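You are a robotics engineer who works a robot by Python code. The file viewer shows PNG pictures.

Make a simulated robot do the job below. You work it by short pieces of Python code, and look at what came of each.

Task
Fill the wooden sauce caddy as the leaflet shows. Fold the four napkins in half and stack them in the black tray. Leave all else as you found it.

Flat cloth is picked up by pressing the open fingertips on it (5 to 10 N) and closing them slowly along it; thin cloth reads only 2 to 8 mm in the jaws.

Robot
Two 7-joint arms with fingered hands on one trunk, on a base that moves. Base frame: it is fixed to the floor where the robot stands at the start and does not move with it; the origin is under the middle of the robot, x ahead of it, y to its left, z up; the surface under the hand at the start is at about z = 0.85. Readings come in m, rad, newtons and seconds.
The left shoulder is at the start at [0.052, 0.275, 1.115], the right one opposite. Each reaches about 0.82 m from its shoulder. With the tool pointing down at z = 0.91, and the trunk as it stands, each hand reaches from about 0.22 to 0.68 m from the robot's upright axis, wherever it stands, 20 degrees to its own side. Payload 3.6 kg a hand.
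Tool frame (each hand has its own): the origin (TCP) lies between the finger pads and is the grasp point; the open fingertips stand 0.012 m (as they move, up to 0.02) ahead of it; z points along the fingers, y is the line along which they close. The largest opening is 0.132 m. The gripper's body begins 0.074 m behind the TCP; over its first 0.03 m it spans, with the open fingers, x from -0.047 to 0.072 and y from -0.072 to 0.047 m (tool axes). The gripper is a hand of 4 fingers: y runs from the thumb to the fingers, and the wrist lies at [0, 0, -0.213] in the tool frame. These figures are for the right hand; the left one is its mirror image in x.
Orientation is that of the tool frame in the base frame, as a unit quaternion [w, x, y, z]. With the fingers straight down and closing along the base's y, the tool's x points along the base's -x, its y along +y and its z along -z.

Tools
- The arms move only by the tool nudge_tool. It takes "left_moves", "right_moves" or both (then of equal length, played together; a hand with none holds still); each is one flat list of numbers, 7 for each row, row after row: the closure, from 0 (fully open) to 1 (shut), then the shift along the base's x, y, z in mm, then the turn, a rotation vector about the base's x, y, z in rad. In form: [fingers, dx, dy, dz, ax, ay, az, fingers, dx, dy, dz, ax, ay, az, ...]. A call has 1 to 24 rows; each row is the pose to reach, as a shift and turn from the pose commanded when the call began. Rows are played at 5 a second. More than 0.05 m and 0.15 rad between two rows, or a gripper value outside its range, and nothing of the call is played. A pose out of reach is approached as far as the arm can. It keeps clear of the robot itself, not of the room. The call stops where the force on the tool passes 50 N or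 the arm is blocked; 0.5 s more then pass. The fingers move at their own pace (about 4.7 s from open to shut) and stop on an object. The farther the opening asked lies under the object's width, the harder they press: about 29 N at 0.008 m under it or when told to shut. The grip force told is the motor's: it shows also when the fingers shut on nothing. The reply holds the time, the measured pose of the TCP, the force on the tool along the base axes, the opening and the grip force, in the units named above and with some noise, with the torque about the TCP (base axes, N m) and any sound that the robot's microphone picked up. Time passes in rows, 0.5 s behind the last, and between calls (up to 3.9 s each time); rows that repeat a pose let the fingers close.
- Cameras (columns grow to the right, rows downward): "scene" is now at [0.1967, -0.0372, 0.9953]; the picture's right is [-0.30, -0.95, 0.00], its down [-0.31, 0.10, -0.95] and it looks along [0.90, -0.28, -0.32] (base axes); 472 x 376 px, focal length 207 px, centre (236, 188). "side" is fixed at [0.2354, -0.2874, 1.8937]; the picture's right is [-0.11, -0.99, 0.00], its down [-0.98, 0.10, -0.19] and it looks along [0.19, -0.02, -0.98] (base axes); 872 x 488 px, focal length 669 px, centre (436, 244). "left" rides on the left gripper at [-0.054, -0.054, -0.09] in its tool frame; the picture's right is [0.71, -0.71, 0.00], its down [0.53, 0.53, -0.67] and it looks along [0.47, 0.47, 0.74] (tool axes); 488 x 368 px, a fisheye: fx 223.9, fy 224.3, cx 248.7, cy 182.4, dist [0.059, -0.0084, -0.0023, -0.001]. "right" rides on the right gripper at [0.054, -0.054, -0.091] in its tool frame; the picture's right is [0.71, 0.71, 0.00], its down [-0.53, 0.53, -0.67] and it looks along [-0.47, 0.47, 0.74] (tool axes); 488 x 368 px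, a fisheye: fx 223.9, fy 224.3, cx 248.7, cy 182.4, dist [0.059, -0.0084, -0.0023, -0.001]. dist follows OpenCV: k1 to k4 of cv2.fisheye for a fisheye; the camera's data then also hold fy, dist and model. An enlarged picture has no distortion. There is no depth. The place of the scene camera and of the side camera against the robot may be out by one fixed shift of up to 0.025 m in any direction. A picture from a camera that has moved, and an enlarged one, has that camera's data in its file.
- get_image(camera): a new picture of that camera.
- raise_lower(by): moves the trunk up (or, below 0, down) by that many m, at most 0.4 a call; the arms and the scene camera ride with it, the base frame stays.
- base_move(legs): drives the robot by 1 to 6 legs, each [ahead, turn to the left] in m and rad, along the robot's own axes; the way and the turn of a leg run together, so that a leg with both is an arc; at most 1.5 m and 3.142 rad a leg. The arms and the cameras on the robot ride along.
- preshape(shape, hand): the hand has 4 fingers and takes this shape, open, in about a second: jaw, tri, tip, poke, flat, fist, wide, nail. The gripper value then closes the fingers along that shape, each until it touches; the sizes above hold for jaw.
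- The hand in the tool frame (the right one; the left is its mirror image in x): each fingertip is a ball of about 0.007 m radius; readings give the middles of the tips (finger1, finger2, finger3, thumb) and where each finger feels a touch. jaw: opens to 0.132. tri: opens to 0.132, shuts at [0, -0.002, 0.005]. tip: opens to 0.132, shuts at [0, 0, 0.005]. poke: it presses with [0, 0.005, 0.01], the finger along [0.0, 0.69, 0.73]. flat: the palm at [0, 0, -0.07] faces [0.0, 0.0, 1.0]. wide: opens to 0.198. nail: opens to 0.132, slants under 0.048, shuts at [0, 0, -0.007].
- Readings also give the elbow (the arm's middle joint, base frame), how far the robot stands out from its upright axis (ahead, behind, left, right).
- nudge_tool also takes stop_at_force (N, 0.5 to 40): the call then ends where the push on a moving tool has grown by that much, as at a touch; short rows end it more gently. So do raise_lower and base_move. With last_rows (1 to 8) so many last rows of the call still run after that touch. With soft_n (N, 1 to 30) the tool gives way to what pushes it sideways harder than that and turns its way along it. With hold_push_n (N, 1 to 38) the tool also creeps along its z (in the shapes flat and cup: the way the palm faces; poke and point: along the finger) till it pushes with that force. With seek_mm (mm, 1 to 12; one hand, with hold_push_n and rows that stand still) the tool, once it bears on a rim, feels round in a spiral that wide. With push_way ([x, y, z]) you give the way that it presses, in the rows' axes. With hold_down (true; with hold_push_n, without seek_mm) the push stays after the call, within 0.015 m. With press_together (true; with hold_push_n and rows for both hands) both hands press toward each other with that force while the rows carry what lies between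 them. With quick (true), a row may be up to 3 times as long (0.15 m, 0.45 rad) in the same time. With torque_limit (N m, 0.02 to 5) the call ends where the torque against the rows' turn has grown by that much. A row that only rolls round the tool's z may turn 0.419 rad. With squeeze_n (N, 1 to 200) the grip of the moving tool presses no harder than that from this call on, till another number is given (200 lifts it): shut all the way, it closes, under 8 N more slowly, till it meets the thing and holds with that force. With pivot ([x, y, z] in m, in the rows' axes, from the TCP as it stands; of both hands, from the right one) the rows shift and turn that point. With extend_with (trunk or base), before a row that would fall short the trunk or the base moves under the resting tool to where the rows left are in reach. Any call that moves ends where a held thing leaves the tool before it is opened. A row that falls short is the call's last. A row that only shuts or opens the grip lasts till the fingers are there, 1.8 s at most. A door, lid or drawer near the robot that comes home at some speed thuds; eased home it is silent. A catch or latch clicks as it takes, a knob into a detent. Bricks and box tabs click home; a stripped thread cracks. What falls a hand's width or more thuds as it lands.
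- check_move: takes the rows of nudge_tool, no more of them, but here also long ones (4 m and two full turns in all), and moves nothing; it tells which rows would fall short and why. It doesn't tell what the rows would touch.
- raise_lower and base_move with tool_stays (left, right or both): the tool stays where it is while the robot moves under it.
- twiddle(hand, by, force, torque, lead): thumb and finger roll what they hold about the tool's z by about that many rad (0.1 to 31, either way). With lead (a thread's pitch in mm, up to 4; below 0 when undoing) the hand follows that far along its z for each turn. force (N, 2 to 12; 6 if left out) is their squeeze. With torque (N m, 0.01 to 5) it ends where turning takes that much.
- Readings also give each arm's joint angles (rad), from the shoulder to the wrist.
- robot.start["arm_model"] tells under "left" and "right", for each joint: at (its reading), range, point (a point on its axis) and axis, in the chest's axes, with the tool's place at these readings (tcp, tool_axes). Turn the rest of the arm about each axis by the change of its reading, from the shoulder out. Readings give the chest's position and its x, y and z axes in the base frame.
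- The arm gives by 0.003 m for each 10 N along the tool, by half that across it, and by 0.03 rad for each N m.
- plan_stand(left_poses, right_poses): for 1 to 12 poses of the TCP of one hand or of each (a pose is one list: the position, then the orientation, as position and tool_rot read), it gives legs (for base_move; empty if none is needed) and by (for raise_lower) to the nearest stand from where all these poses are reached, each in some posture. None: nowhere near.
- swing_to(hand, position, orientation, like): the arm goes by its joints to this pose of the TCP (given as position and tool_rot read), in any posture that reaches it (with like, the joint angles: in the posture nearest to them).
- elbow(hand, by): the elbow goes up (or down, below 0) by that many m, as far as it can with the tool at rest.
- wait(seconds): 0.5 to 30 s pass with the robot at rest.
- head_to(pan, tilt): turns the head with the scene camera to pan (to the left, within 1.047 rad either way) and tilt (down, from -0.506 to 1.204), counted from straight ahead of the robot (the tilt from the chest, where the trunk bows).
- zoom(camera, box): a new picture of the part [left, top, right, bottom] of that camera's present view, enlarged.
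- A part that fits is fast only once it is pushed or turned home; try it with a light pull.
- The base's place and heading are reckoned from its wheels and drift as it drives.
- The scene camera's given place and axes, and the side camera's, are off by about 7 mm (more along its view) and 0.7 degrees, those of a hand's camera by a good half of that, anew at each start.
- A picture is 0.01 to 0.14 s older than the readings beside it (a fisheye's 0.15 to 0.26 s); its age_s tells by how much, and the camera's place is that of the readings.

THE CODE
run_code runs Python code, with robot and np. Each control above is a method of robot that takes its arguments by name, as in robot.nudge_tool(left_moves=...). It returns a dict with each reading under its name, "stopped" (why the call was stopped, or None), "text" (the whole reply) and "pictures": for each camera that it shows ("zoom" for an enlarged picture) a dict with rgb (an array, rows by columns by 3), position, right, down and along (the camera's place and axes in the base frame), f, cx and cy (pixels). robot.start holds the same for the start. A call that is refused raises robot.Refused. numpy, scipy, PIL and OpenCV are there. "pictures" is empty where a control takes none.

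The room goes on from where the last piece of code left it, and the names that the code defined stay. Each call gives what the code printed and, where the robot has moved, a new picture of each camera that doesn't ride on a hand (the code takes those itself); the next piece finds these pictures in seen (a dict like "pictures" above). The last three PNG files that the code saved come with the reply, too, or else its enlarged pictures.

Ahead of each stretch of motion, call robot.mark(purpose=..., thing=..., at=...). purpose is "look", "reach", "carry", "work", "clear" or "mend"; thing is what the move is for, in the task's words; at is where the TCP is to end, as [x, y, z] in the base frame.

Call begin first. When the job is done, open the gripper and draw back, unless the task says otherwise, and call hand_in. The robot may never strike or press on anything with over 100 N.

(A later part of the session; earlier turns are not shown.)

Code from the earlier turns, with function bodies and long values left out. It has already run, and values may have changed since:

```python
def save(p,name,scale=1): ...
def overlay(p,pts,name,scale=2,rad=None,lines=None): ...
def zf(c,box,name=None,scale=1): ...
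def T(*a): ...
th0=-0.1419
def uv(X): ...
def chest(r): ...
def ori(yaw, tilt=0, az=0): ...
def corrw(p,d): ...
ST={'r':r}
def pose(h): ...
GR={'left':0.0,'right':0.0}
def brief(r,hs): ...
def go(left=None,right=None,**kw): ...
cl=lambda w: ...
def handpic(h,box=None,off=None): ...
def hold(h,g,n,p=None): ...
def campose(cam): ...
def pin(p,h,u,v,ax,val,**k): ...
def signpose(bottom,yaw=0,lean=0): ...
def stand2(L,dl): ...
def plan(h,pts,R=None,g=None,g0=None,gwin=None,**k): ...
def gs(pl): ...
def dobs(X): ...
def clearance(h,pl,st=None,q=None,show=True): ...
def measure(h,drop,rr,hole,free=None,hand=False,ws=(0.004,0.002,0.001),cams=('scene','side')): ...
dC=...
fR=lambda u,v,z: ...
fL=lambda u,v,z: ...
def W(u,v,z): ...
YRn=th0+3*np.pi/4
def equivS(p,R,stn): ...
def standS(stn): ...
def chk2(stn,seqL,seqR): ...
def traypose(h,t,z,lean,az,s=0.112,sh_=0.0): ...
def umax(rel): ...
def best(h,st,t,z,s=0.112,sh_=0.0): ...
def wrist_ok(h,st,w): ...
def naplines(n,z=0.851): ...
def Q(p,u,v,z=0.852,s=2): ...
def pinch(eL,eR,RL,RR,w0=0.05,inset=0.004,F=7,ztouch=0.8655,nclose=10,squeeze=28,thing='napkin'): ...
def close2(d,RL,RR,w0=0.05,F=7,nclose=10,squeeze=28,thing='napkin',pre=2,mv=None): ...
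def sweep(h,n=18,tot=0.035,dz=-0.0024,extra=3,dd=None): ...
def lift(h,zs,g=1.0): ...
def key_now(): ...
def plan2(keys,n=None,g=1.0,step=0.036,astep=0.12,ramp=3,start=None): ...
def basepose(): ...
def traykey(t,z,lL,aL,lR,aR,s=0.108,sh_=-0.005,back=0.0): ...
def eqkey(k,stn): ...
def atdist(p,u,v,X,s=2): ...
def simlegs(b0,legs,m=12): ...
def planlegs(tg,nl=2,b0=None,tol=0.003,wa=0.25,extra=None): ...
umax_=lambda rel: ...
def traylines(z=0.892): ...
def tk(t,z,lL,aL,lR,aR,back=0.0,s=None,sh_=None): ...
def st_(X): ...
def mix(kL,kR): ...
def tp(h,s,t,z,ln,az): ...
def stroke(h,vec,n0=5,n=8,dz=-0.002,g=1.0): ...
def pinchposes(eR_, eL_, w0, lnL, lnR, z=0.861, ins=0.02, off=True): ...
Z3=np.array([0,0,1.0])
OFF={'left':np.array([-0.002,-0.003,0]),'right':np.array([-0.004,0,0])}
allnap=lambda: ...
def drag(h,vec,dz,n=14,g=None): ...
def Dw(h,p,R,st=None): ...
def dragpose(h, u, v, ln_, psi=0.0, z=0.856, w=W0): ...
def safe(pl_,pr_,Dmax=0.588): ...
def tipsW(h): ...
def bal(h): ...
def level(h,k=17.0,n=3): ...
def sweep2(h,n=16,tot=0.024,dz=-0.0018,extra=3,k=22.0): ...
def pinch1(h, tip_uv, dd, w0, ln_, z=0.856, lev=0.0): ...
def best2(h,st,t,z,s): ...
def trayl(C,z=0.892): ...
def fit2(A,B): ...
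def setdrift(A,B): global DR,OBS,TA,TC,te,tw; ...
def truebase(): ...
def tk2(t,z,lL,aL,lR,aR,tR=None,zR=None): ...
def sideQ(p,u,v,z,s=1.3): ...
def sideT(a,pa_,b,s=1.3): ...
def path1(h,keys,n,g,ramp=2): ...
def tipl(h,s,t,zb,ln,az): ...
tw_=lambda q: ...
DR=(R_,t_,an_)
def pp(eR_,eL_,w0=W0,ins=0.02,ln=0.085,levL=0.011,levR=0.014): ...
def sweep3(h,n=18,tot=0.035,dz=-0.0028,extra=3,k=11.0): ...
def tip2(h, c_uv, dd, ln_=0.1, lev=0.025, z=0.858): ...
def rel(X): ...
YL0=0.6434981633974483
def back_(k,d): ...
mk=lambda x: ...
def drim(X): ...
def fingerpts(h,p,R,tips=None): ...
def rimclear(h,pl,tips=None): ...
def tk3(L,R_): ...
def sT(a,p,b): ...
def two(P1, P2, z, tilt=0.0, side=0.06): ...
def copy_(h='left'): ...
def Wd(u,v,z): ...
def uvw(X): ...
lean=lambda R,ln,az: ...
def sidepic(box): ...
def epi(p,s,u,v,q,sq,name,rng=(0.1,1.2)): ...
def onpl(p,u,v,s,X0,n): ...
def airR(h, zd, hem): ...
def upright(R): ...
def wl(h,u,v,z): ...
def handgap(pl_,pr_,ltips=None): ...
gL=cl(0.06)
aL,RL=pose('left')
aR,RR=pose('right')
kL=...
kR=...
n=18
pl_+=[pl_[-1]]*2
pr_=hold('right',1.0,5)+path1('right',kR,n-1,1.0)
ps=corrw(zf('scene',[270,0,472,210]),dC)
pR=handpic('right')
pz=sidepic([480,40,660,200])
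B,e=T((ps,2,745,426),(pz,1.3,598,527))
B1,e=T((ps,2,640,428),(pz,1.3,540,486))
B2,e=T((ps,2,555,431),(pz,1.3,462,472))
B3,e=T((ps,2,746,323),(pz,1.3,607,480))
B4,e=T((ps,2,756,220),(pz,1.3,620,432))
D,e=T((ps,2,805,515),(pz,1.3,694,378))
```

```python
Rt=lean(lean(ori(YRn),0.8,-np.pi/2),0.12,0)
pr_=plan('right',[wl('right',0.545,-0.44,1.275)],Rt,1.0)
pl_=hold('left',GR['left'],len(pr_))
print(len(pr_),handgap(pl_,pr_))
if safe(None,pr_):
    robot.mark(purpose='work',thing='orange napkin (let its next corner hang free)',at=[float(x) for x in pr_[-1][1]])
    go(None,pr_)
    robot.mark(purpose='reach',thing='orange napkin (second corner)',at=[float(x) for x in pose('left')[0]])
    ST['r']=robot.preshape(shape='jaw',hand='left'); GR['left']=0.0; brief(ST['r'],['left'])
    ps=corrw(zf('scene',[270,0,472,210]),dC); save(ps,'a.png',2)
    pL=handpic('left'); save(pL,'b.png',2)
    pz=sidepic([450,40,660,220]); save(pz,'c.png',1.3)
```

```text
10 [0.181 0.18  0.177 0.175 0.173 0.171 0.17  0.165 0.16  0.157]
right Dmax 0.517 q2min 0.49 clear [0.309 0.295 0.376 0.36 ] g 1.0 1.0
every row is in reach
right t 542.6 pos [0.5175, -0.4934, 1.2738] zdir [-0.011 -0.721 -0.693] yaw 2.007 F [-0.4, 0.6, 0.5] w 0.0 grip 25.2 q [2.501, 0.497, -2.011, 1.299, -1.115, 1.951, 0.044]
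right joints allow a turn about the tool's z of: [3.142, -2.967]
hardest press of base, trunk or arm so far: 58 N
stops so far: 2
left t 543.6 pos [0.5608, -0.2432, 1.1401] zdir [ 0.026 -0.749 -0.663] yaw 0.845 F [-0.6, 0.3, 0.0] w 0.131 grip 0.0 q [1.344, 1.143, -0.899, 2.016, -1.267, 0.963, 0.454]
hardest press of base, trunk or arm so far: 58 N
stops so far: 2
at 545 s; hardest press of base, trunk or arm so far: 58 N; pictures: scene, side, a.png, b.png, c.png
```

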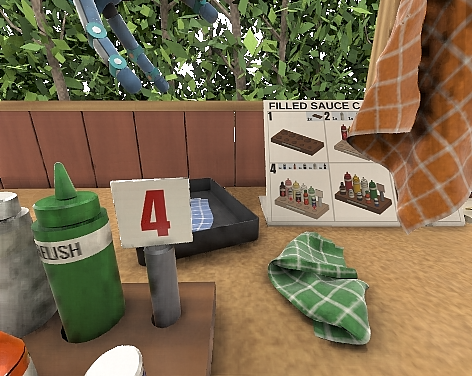

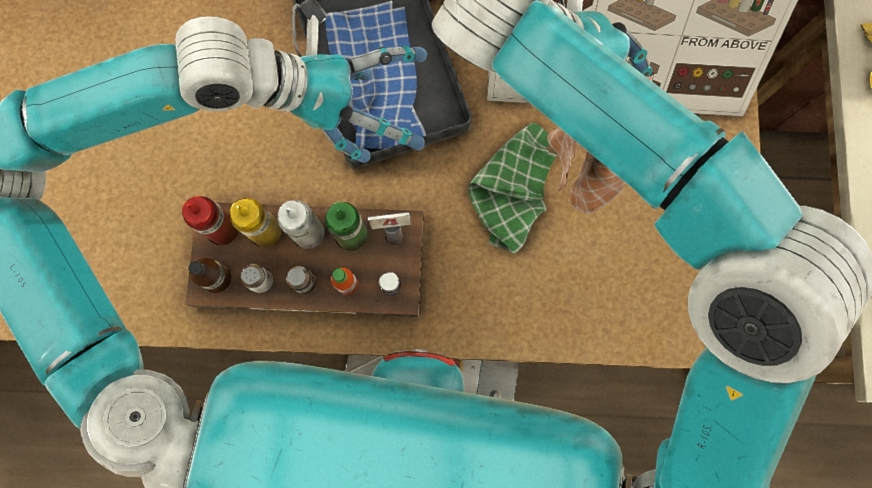

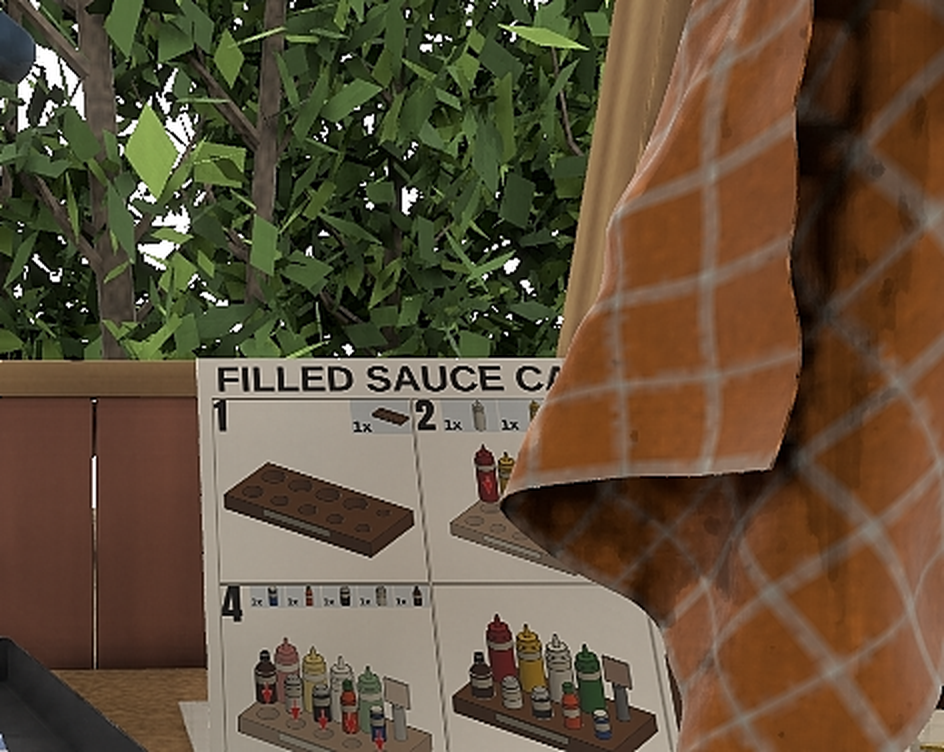

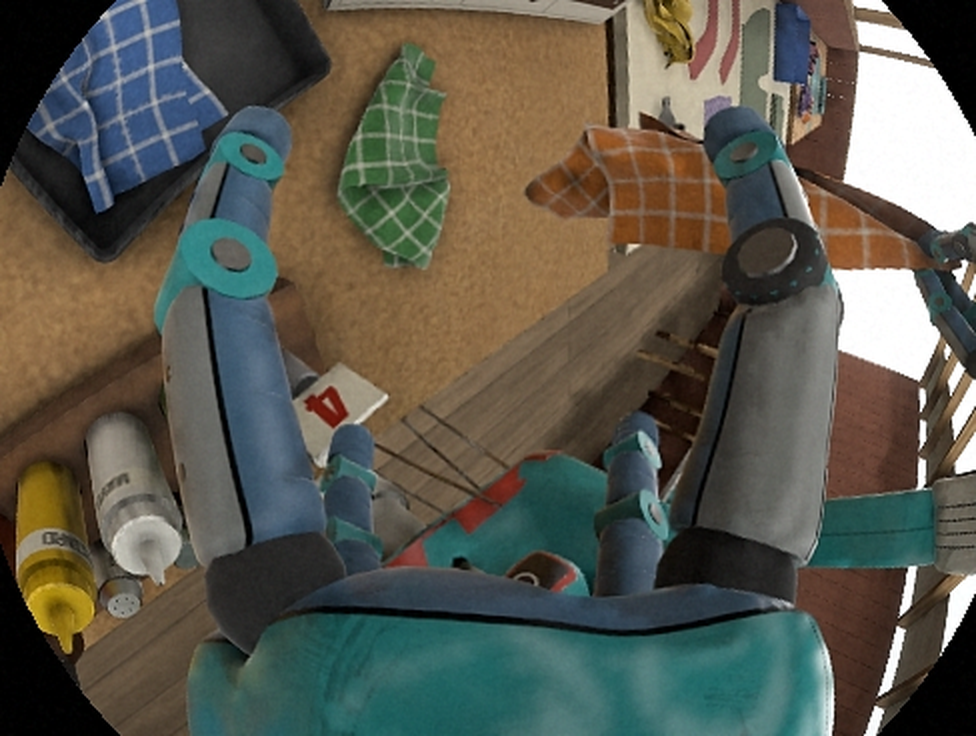

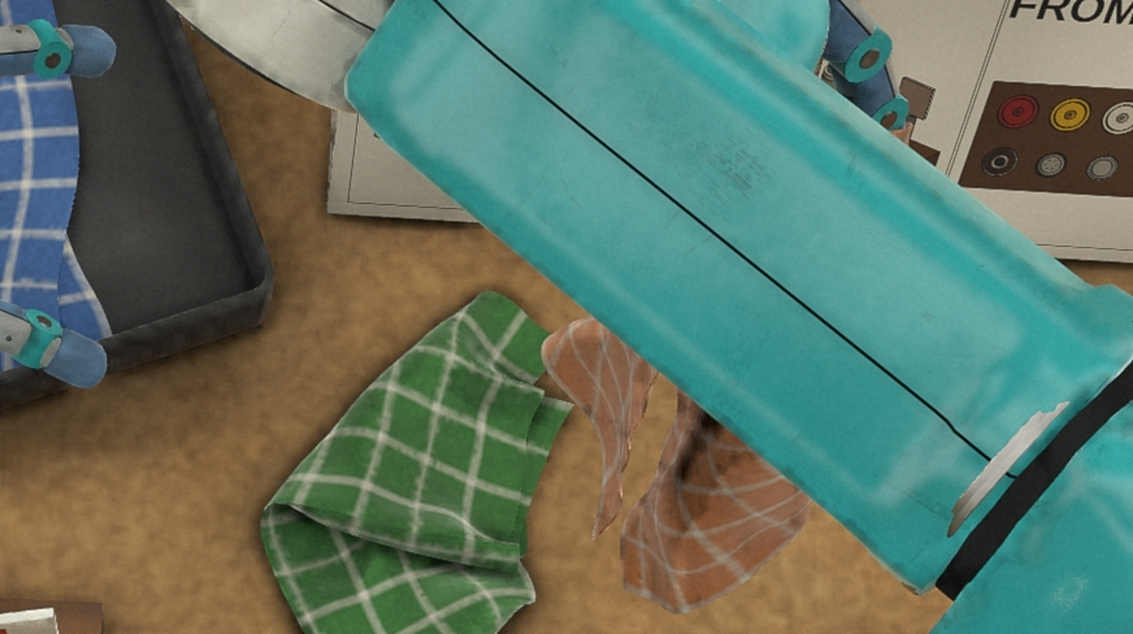

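```python
B,e=T((ps,2,773,468),(pz,1.3,595,540),(pL,2,610,243)); print(B,uvw(B),e, B-pose('right')[0])
B_,e=T((ps,2,773,468),(pz,1.3,595,540)); print(B_,e)
pL2=handpic('left',[250,40,410,160]); save(pL2,'a.png',2)
for a,b in [((710,475),(610,215)),((620,473),(608,183)),((801,347),(641,247)),((793,245),(676,249))]:
    X,e=T((ps,2,*a),(pL,2,*b)); print(X.round(3),(X-B).round(3),e)
pz2=sidepic([540,110,630,220]); save(pz2,'b.png',1.3)
```

```text
[ 0.4715 -0.4642  1.0498] [ 0.501 -0.415] [5.5 4.4 2.9] [-0.0459  0.0291 -0.2242]
[ 0.4713 -0.4648  1.052 ] [4.7 4.7]
[ 0.49  -0.471  1.046] [ 0.019 -0.007 -0.003] [3.2 3.2]
[ 0.517 -0.468  1.047] [ 0.046 -0.004 -0.003] [2.3 2.3]
[ 0.471 -0.468  1.076] [-0.001 -0.003  0.026] [4.2 4.2]
[ 0.477 -0.467  1.101] [ 0.006 -0.003  0.052] [1.6 1.6]
at 546 s; hardest press of base, trunk or arm so far: 58 N; pictures: a.png, b.png
```

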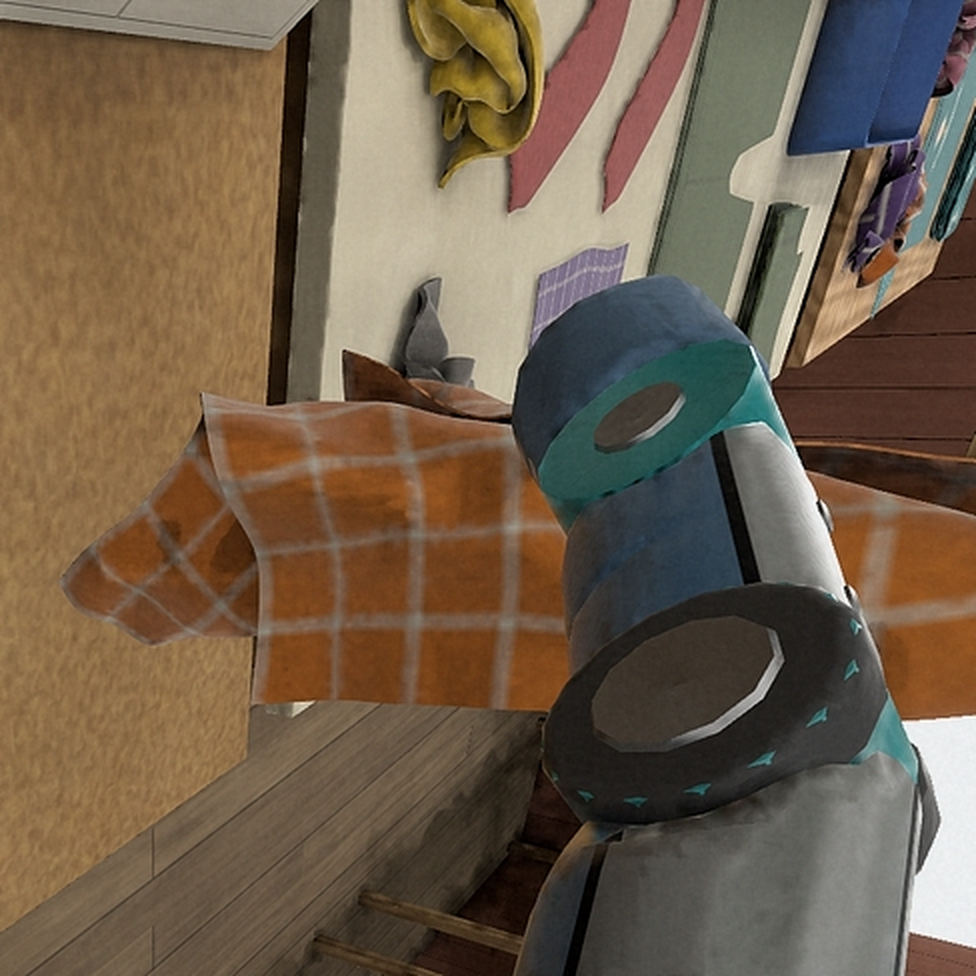

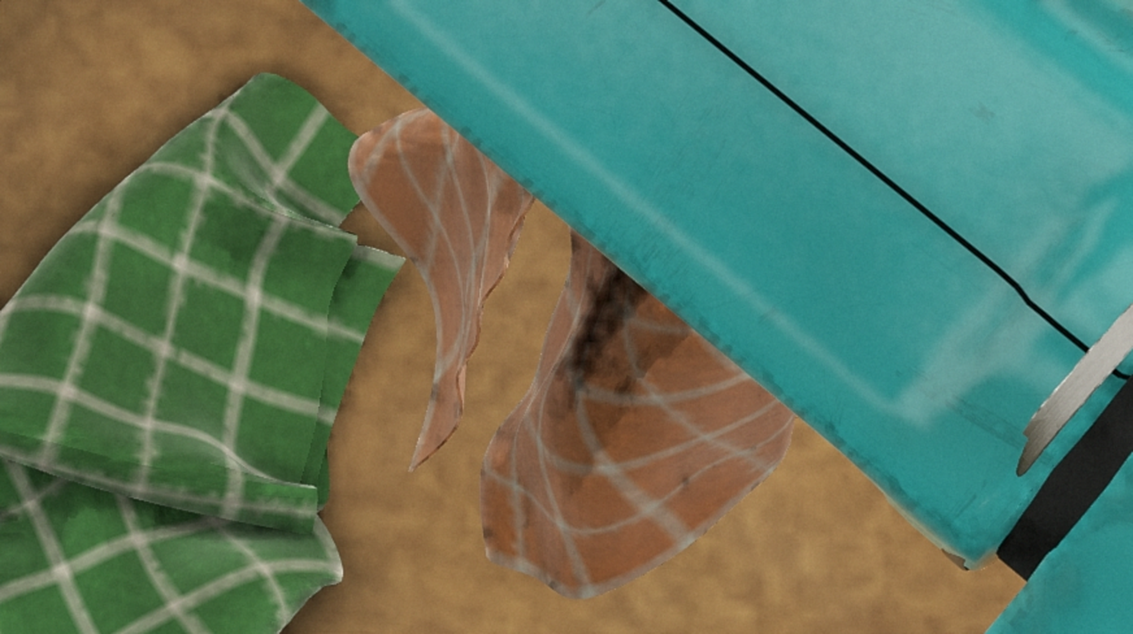

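```python
def wd(az,ln): return np.r_[np.sin(ln)*np.array([np.cos(th0+DR[2]+az),np.sin(th0+DR[2]+az)]),-np.cos(ln)]
sft=Wd(0.585,-0.39,0)-Wd(0.545,-0.44,0)
Bn=B+sft; PgL=Bn+[0.019,-0.005,0.02]
zd=wd(-0.3,0.95); RLg=airR('left',zd,Z3); pLg=PgL-RLg.apply([0,0,0.005])-OFF['left']; pre=pLg-zd*0.055
print('cam side',RLg.apply([-.054,-.054,0]).round(3),(RLg*pose('left')[1].inv()).magnitude())
pl_=plan('left',[wl('left',0.52,-0.27,1.135),pre],RLg,cl(0.052),rwin=(0,0.9))
n=len(pl_); pr_=plan('right',[pose('right')[0]+sft],None,1.0,n=8); pr_+=[pr_[-1]]*(n-8)
print(n,handgap(pl_,pr_)); safe(pl_,pr_); _=clearance('left',pl_[::3]+[(1,pLg,RLg)])
```

```text
cam side [ 0.029  0.071 -0.   ] 1.2726720219378629
14 [0.162 0.154 0.14  0.122 0.109 0.1   0.096 0.095 0.094 0.096 0.099 0.1   0.1   0.1  ]
left Dmax 0.377 q2min 0.26 clear [0.109 0.091 0.122 0.149] g 0.61 0.61
right Dmax 0.569 q2min 0.22 clear [0.299 0.279 0.374 0.351] g 1.0 1.0
every row is in reach
[ 0.558 -0.247  1.14 ] [0.13  0.104 0.221 0.161] 0.0 [ 1.35  1.14 -0.92  2.04 -1.31  0.94  0.52] [0.48 0.19 1.21]
[ 0.535 -0.278  1.138] [0.118 0.102 0.188 0.166] 0.0001 [ 1.48  1.1  -1.04  2.24 -1.79  0.9   1.27] [0.49 0.16 1.24]
[ 0.51  -0.318  1.133] [0.113 0.099 0.154 0.16 ] 0.0 [ 1.6   0.83 -1.11  2.34 -2.2   1.29  1.99] [0.52 0.08 1.24]
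[ 0.498 -0.361  1.119] [0.111 0.091 0.138 0.158] 0.0001 [ 1.71  0.48 -1.2   2.19 -2.32  1.69  2.43] [ 0.52 -0.03  1.24]
[ 0.492 -0.397  1.106] [0.123 0.101 0.123 0.149] 0.0002 [ 1.75  0.28 -1.24  2.   -2.34  1.82  2.59] [ 0.5  -0.1   1.24]
[ 0.533 -0.418  1.073] [0.112 0.106 0.098 0.125] 0.0001 [ 1.7   0.26 -1.32  1.86 -2.43  1.68  2.53] [ 0.5  -0.1   1.22]
at 546 s; hardest press of base, trunk or arm so far: 58 N; pictures: scene, side
```

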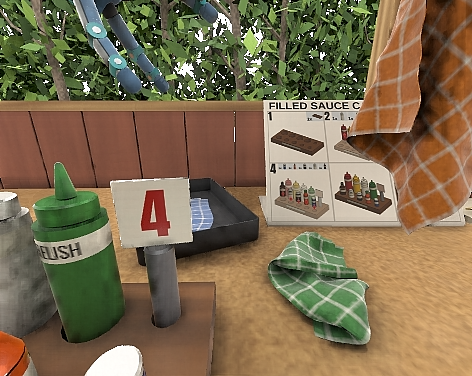

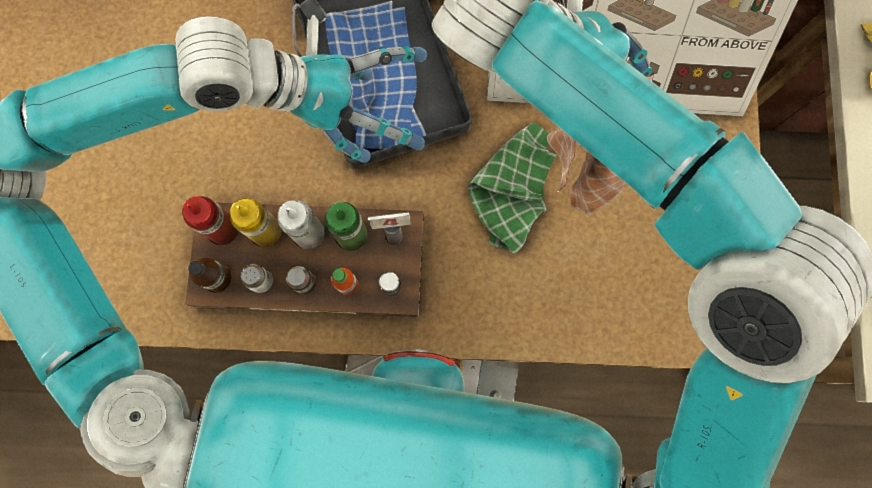

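```python
robot.mark(purpose='reach',thing='orange napkin (second corner)',at=[float(x) for x in pLg])
go(pl_,pr_)
pL=handpic('left'); overlay(pL,[Bn,PgL],'a.png',2)
pz=sidepic([420,40,620,220]); overlay(pz,[Bn,PgL]+list(tipsW('left')),'b.png',1.3)
ps=corrw(zf('scene',[230,0,430,200]),dC); overlay(ps,[Bn,PgL]+list(tipsW('left')),'c.png',2)
```

```text
left t 549.3 pos [0.4919, -0.4013, 1.1049] zdir [ 0.758 -0.303 -0.578] yaw 2.235 F [-0.4, 0.3, 0.2] w 0.052 grip 0.2 q [1.794, 0.274, -1.276, 1.986, -2.318, 1.792, 2.625]
right t 549.3 pos [0.5614, -0.4469, 1.2737] zdir [-0.011 -0.721 -0.693] yaw 2.007 F [-0.3, 0.6, 0.4] w 0.0 grip 24.3 q [2.438, 0.243, -2.063, 0.892, -1.1, 1.998, -0.113]
left joints allow a turn about the tool's z of: [6.109, -0.524]
right joints allow a turn about the tool's z of: [1.745, -2.793]
hardest press of base, trunk or arm so far: 58 N
stops so far: 2
at 549 s; hardest press of base, trunk or arm so far: 58 N; pictures: scene, side, a.png, b.png, c.png
```

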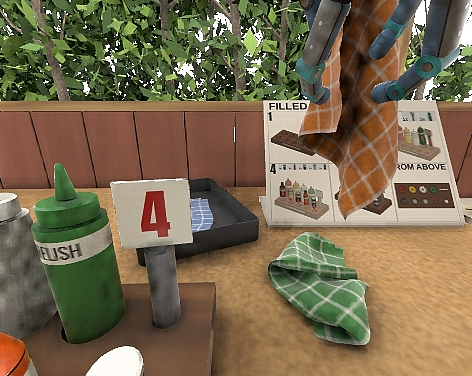

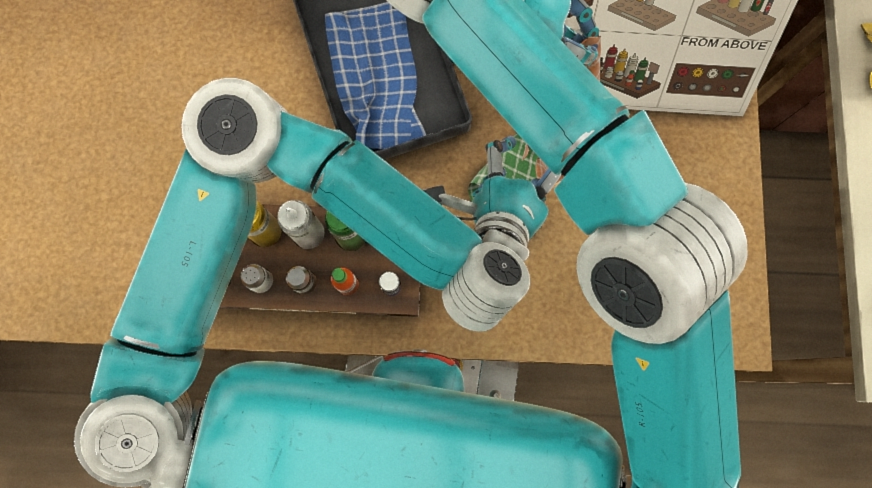

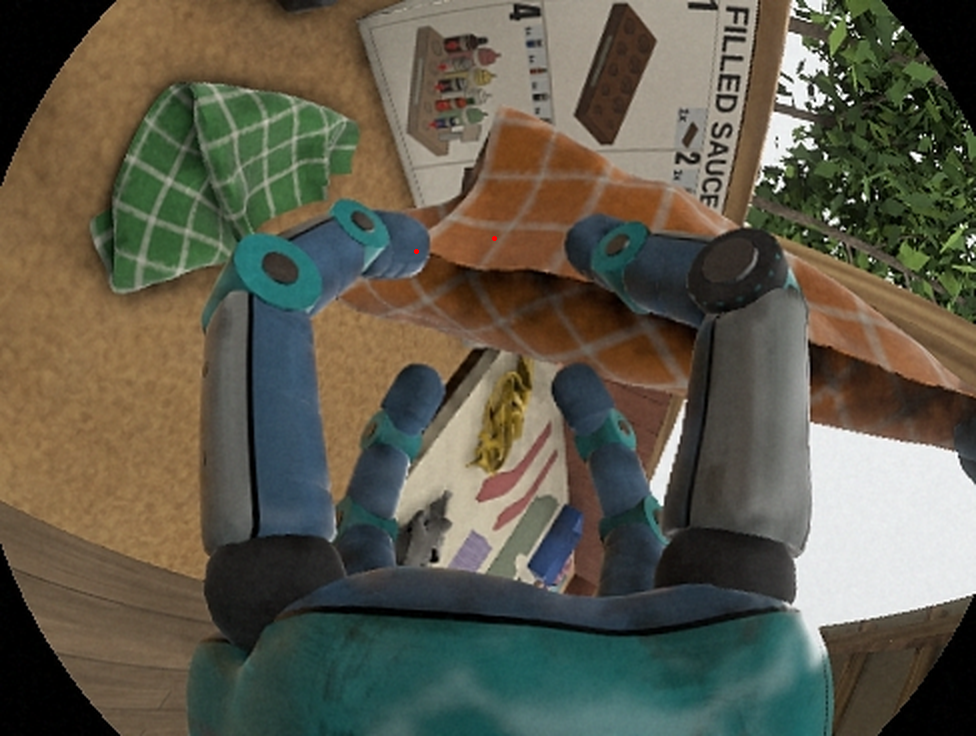

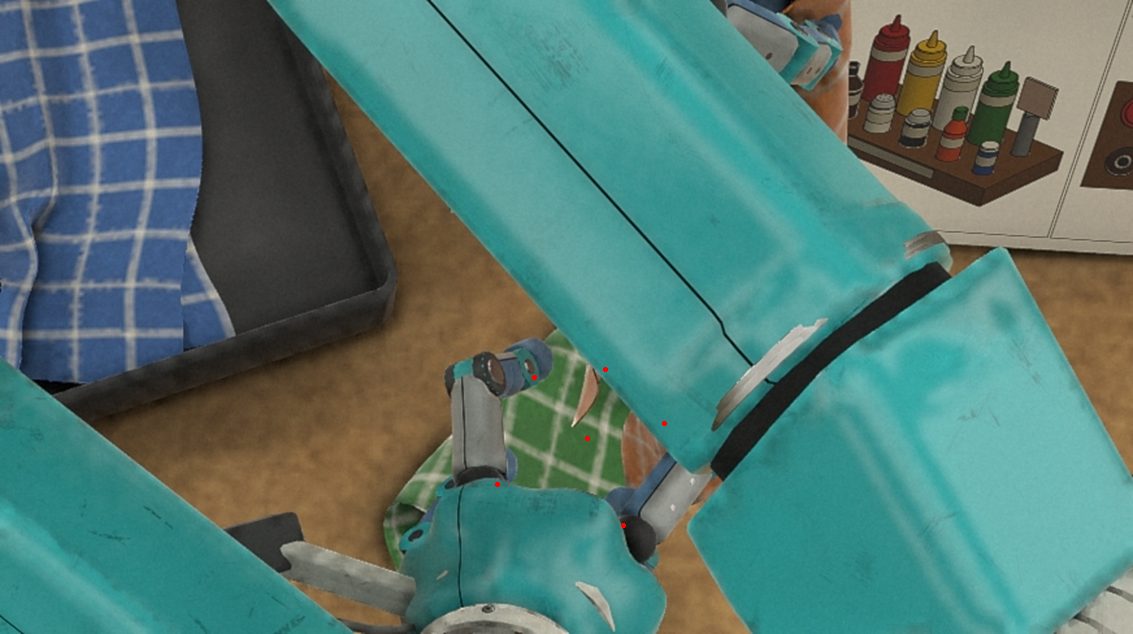

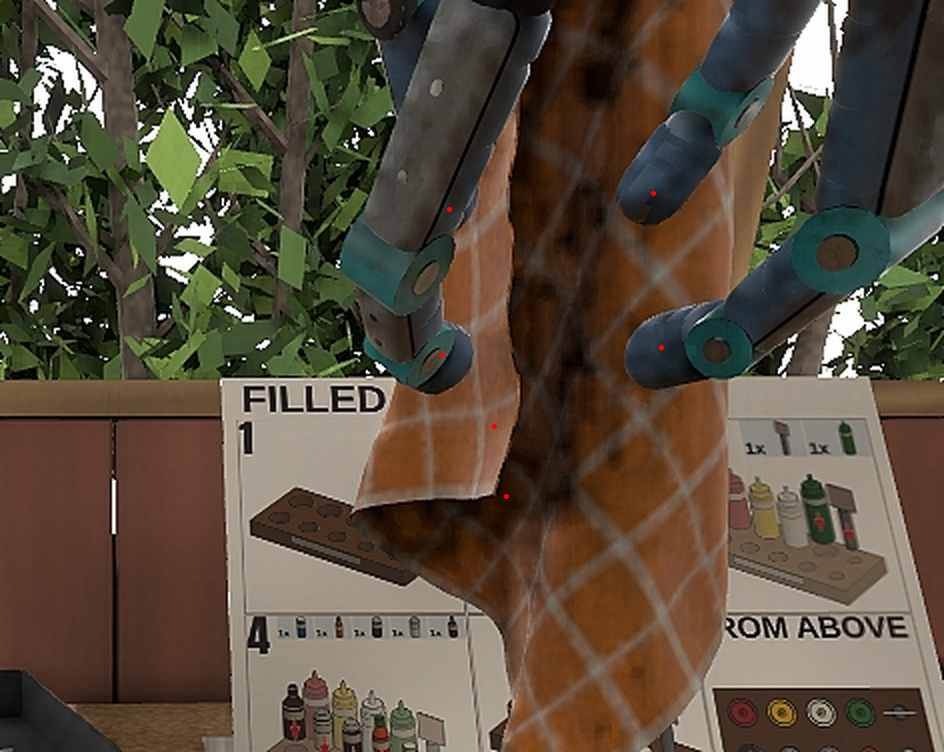

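```python
pL2=handpic('left',[170,70,330,200]); save(pL2,'a.png',2)
for a,b in [((495,494),(430,252)),((519,400),(492,270)),((508,300),(562,280))]:
    X,e=T((ps,2,*a),(pL,2,*b)); print(X.round(4),(X-Bn).round(4),e)
print(T((ps,2,495,494),(pz,1.3,573,428)))
print(tipsW('left').round(3))
epi(ps,2,545,450,pL,2,'b.png',(0.2,0.4))
```

```text
[ 0.5198 -0.4189  1.0513] [ 0.0043 -0.0012  0.0015] [2.1 2.1]
[ 0.5223 -0.4225  1.0768] [ 0.0067 -0.0048  0.027 ] [0.8 0.8]
[ 0.524  -0.4166  1.1033] [0.0085 0.0011 0.0535] [1.3 1.3]
(array([ 0.5186, -0.414 ,  1.0505]), array([1.8, 1.8]))
[[ 0.49  -0.38   1.083]
 [ 0.473 -0.423  1.084]
 [ 0.497 -0.433  1.121]
 [ 0.515 -0.39   1.121]]
at 549 s; hardest press of base, trunk or arm so far: 58 N; pictures: a.png, b.png
```

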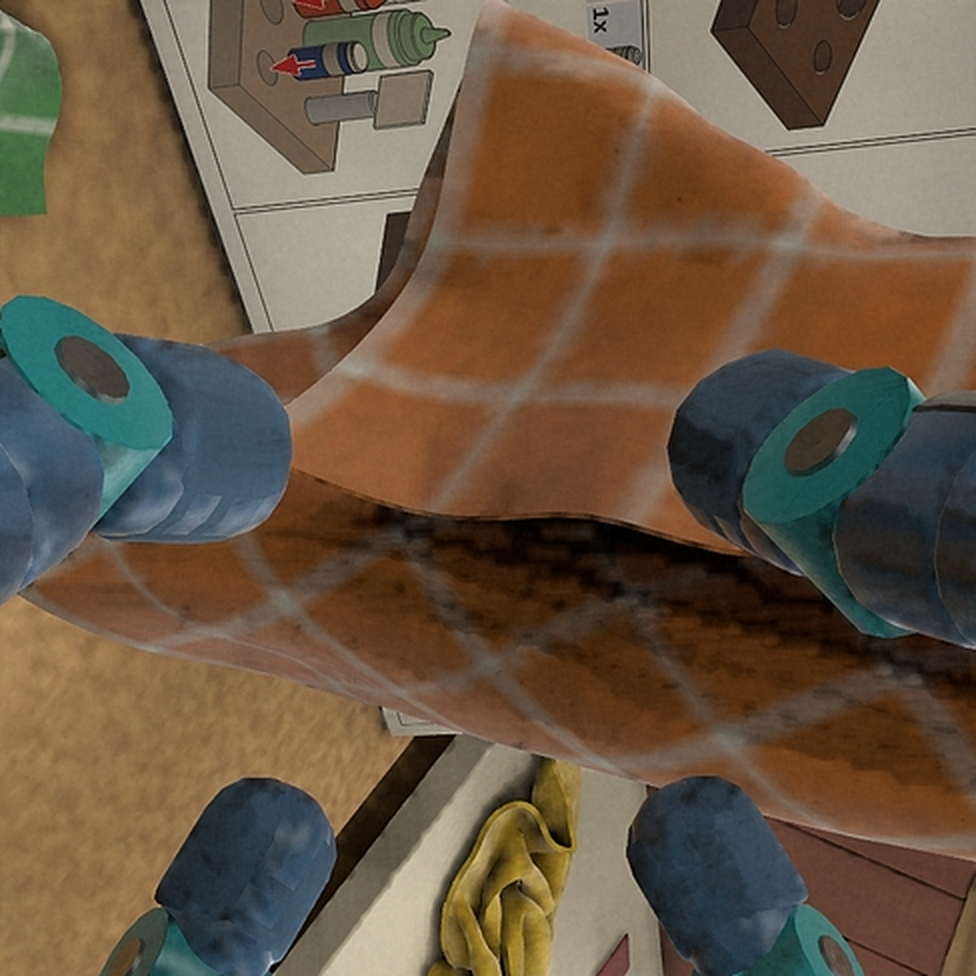

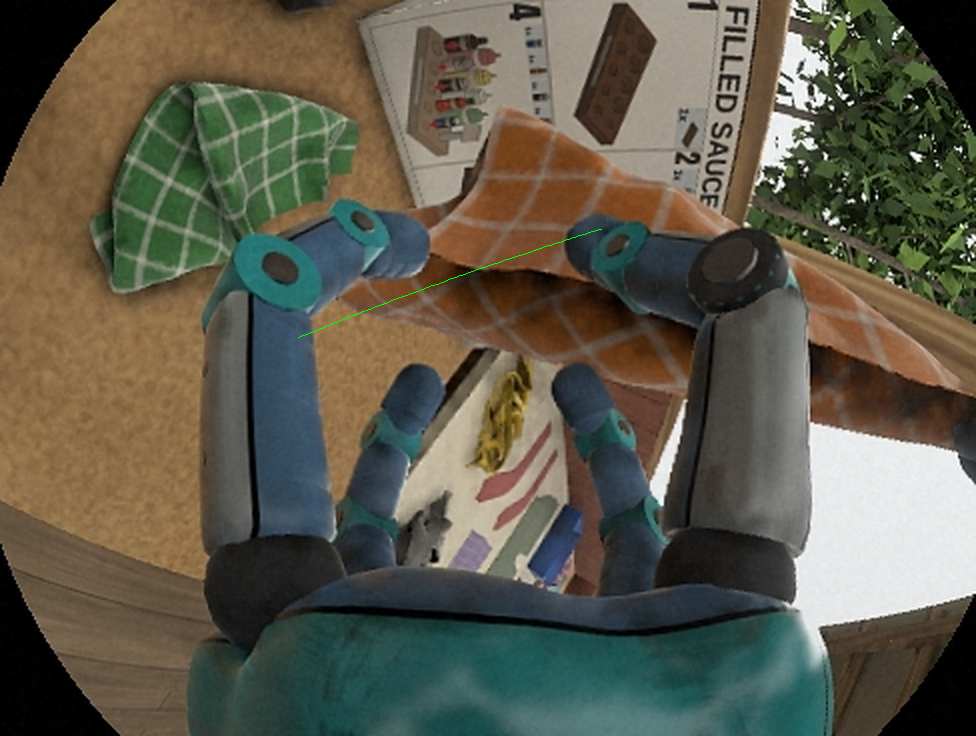

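```python
p0,R0=pose('left'); p=np.array([0.540,-0.4185,1.070])-R0.apply([0,0,0.007])-OFF['left']; print(p-p0)
robot.mark(purpose='reach',thing='orange napkin (second corner)',at=[float(x) for x in p])
pl_=plan('left',[p],R0,cl(0.038),n=5,ramp=2); pl_=pl_+[(1.0,p,R0)]*7
go(pl_,None,squeeze_n=25)
print(ST['r']['left_fingertips'])
pL=handpic('left',[150,70,350,240]); save(pL,'a.png',2)
ps=corrw(zf('scene',[230,0,430,200]),dC); save(ps,'b.png',2)
```

```text
[ 0.0448 -0.0121 -0.0309]
left t 554.1 pos [0.5366, -0.4135, 1.0738] zdir [ 0.756 -0.305 -0.58 ] yaw 2.231 F [-0.7, 0.1, 0.5] w 0.0 grip 25.3 q [1.728, 0.291, -1.347, 1.874, -2.41, 1.656, 2.555]
left joints allow a turn about the tool's z of: [4.189, -0.873]
hardest press of base, trunk or arm so far: 58 N
stops so far: 2
[[-0.005, 0.0001, 0.0064], [-0.0001, 0.0063, 0.0097], [0.0059, -0.0008, 0.0063], [0.0006, -0.0039, 0.0063]]
at 555 s; hardest press of base, trunk or arm so far: 58 N; pictures: scene, side, a.png, b.png
```

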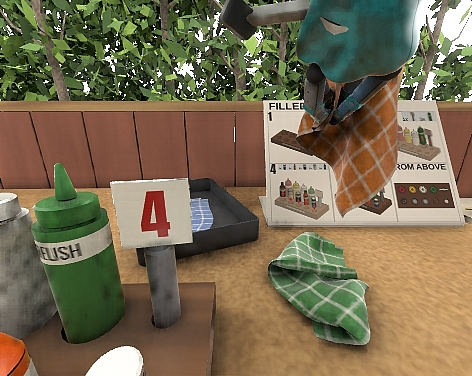

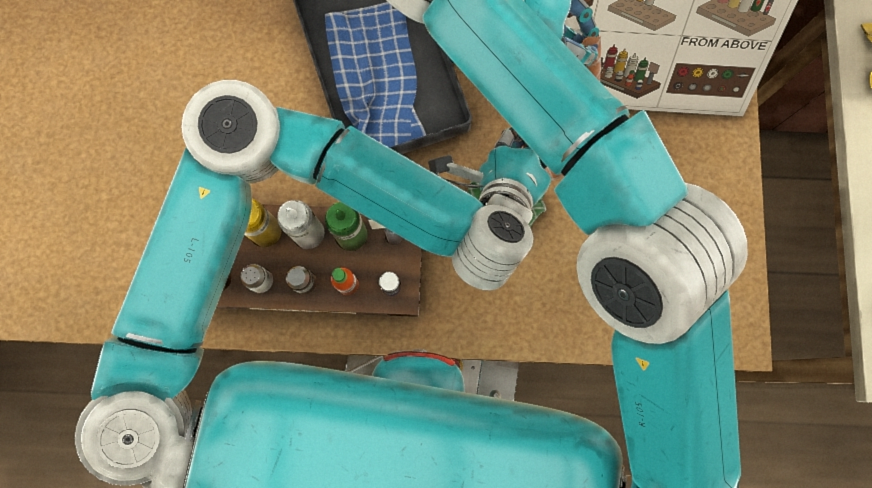

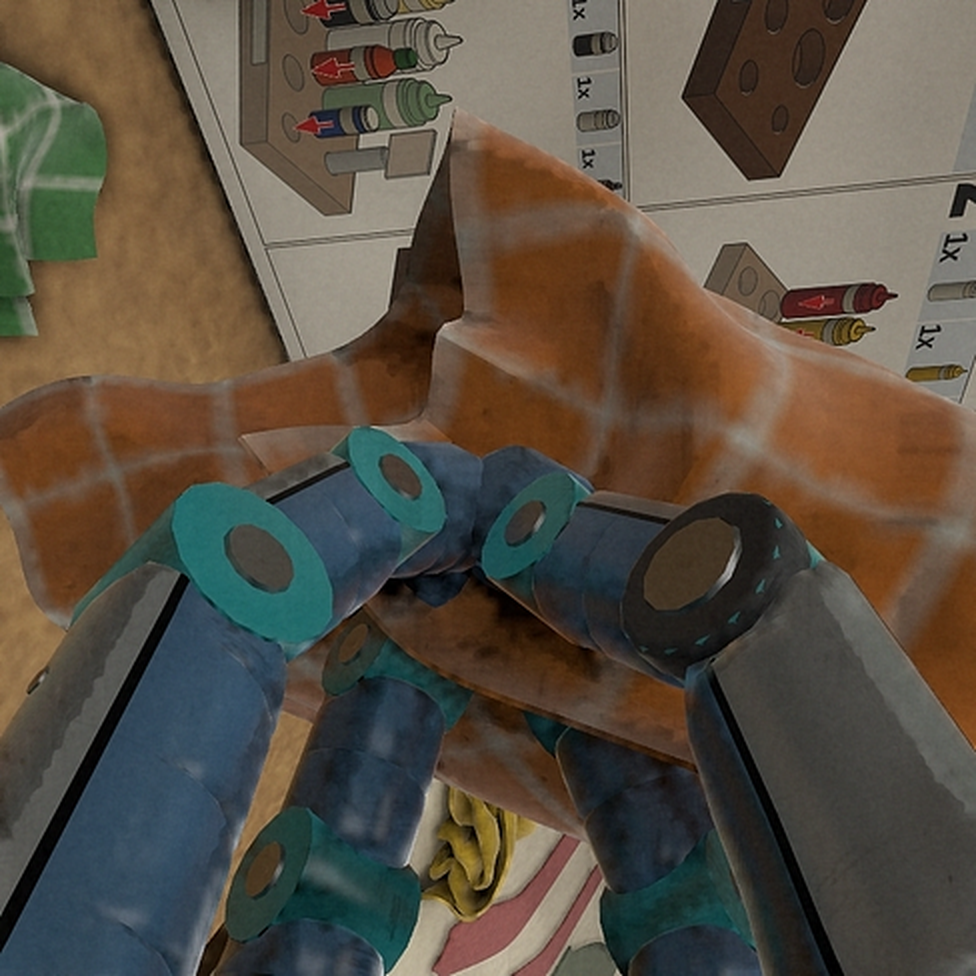

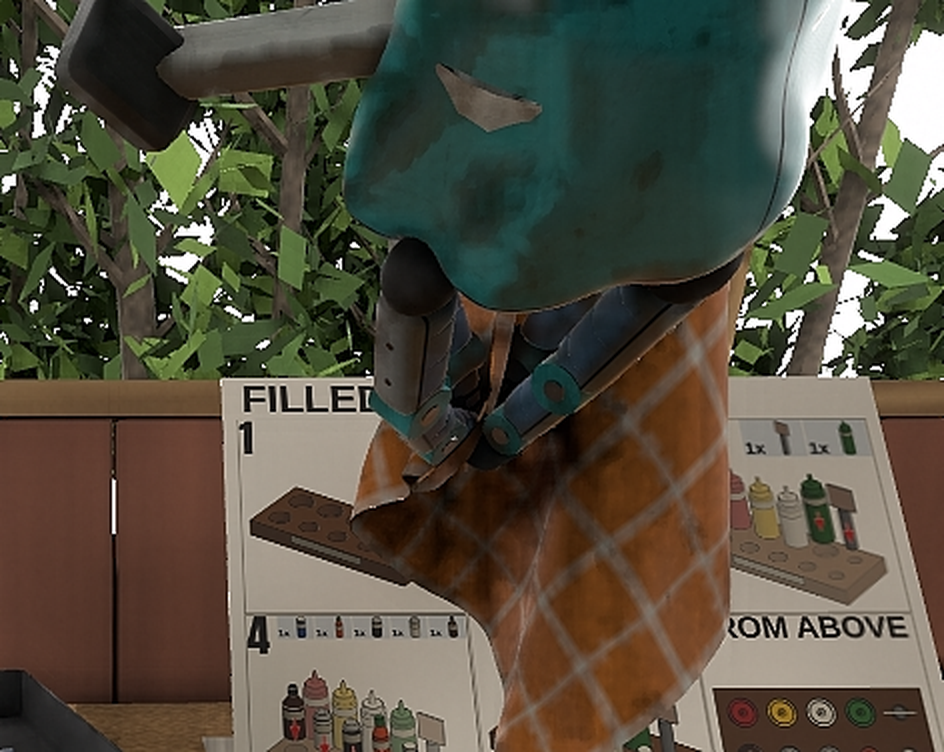

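```python
st=chest(ST['r']); SL,SR=0.093,-0.115
for t,z in[(0.075,1.16),(0.075,1.10),(0.0,1.04),(-0.07,0.98),(-0.02,0.965),(0.035,0.89)]:
    print(t,z,best2('left',st,t,z,SL),best2('right',st,t,z,SR))
```

```text
0.075 1.16 (0.36, -0.05) (0.48, 1.0)
0.075 1.1 (0.28, -0.05) (0.4, 1.0)
0.0 1.04 (0.44, -0.15) (0.2, 0.7)
-0.07 0.98 (0.68, -0.25) (0.16, 0.45)
-0.02 0.965 (0.52, -0.2) (0.16, 0.55)
0.035 0.89 (0.4, -0.15) (0.28, 0.9)
at 555 s; hardest press of base, trunk or arm so far: 58 N; pictures: none, as the robot has not moved
```

```python
def tb(h,s,t,z,ln,az):
    p,R=tp(h,s,t,z,ln,az); return p-R.apply([0,0,0.007]),R      # the balls' middle at s,t,z
def tkb(t,z,lL,aL,lR,aR,tR=None,zR=None): return tb('left',SL,t,z,lL,aL)+tb('right',SR,t if tR is None else tR,z if zR is None else zR,lR,aR)
def sep(pl_,pr_): return np.round([np.linalg.norm(a[1]+a[2].apply([0,0,.007])+OFF['left']-b[1]-b[2].apply([0,0,.007])-OFF['right']) for a,b in zip(pl_,pr_)],3)
k1=(wl('left',0.555,-0.28,1.12),lean(ori(YL0+0.9),0.6,-0.3),wl('right',0.58,-0.41,1.245),lean(ori(YRn-0.1),0.3,-0.5))
k2=(wl('left',0.62,-0.17,1.19),lean(ori(YL0-0.1),0.25,0.0),wl('right',0.58,-0.365,1.20),lean(ori(YRn-0.2),0.25,0.6))
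k3=(wl('left',0.74,-0.085,1.18),lean(ori(YL0-0.7),0.3,0.0),wl('right',0.61,-0.24,1.18),lean(ori(YRn-0.7),0.4,0.9))
k4=tkb(0.07,1.15,0.38,-0.05,0.48,1.0)
pl_,pr_=plan2([k1,k2,k3,k4],astep=0.135)
print(len(pl_),sep(pl_,pr_),handgap(pl_,pr_))
if len(pl_)<=24: safe(pl_,pr_)
```

```text
24 [0.2   0.196 0.191 0.187 0.184 0.182 0.18  0.18  0.181 0.183 0.186 0.19  0.194 0.197 0.199 0.199 0.199 0.2   0.201 0.202 0.204 0.206 0.207 0.208] [0.096 0.092 0.087 0.082 0.079 0.078 0.078 0.081 0.086 0.093 0.1   0.106 0.108 0.109 0.111 0.116 0.118 0.117 0.116 0.114 0.111 0.109 0.108 0.107]
left Dmax 0.577 q2min 0.3 clear [0.108 0.095 0.102 0.134] g 1.0 1.0
right Dmax 0.566 q2min 0.19 clear [0.191 0.17  0.243 0.284] g 1.0 1.0
right hand would fall short: row 24 (row 24: the arm would meet the robot's body; short by 0.009 m and 0.035 rad; another posture of the arm reaches the last pose; with extend_with the robot looks for a place from which the rows are in reach)
at 558 s; hardest press of base, trunk or arm so far: 58 N; pictures: scene, side
```

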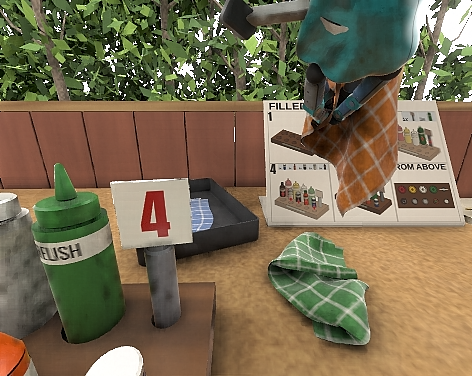

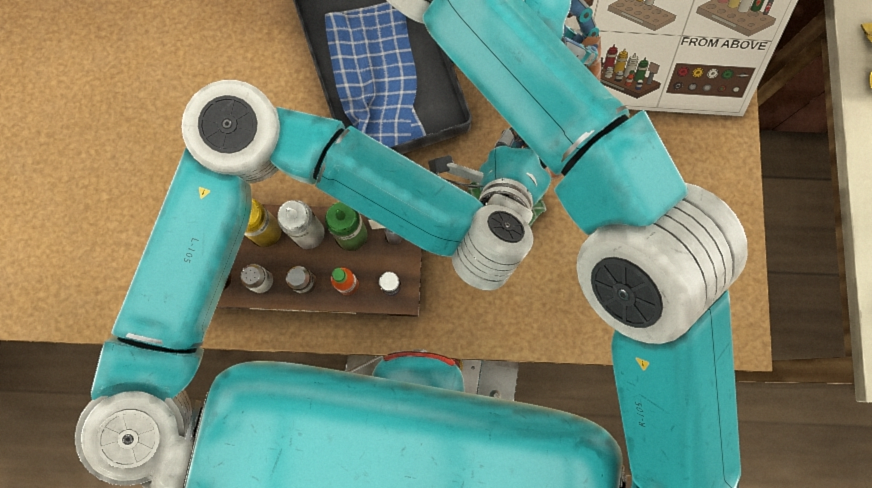

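```python
k3=(wl('left',0.74,-0.085,1.18),lean(ori(YL0-0.7),0.3,0.0),wl('right',0.61,-0.24,1.18),lean(ori(YRn-0.7),0.5,1.05))
k4=tkb(0.062,1.145,0.38,-0.05,0.62,1.2)
pl_,pr_=plan2([k1,k2,k3,k4],astep=0.14)
print(len(pl_),sep(pl_,pr_),handgap(pl_,pr_))
ok=safe(pl_,pr_)
if ok:
    robot.mark(purpose='carry',thing='orange napkin (spread by two corners, over the tray)',at=[float(x) for x in pl_[-1][1]])
    go(pl_,pr_)
    ps=corrw(zf('scene',[90,20,330,260]),dC); save(ps,'a.png',2)
    pL=handpic('left'); save(pL,'b.png',2)
    pR=handpic('right'); save(pR,'c.png',2)
```

```text
24 [0.2   0.196 0.191 0.186 0.184 0.182 0.18  0.18  0.181 0.183 0.187 0.191 0.195 0.198 0.199 0.199 0.199 0.199 0.2   0.202 0.204 0.206 0.207 0.208] [0.096 0.092 0.087 0.082 0.079 0.078 0.079 0.082 0.087 0.094 0.101 0.104 0.106 0.109 0.114 0.119 0.119 0.119 0.119 0.117 0.115 0.112 0.111 0.109]
left Dmax 0.579 q2min 0.3 clear [0.108 0.095 0.102 0.134] g 1.0 1.0
right Dmax 0.566 q2min 0.26 clear [0.189 0.171 0.231 0.273] g 1.0 1.0
every row is in reach
left t 563.1 pos [0.8316, -0.1305, 1.1508] zdir [ 0.359 -0.072 -0.931] yaw -0.474 F [-4.5, -1.2, 0.4] w 0.0 grip 24.8 q [1.747, 0.709, -1.229, 0.757, -1.642, 1.497, -1.426]
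right t 563.1 pos [0.6362, -0.1952, 1.1511] zdir [ 0.28   0.507 -0.815] yaw 1.07 F [4.0, 1.2, 0.2] w 0.0 grip 25.0 q [2.204, 0.309, -1.836, 1.089, -0.552, 0.801, 1.203]
left joints allow a turn about the tool's z of: [1.571, -4.363]
right joints allow a turn about the tool's z of: [2.094, -4.363]
hardest press of base, trunk or arm so far: 58 N
stops so far: 2
at 564 s; hardest press of base, trunk or arm so far: 58 N; pictures: scene, side, a.png, b.png, c.png
```

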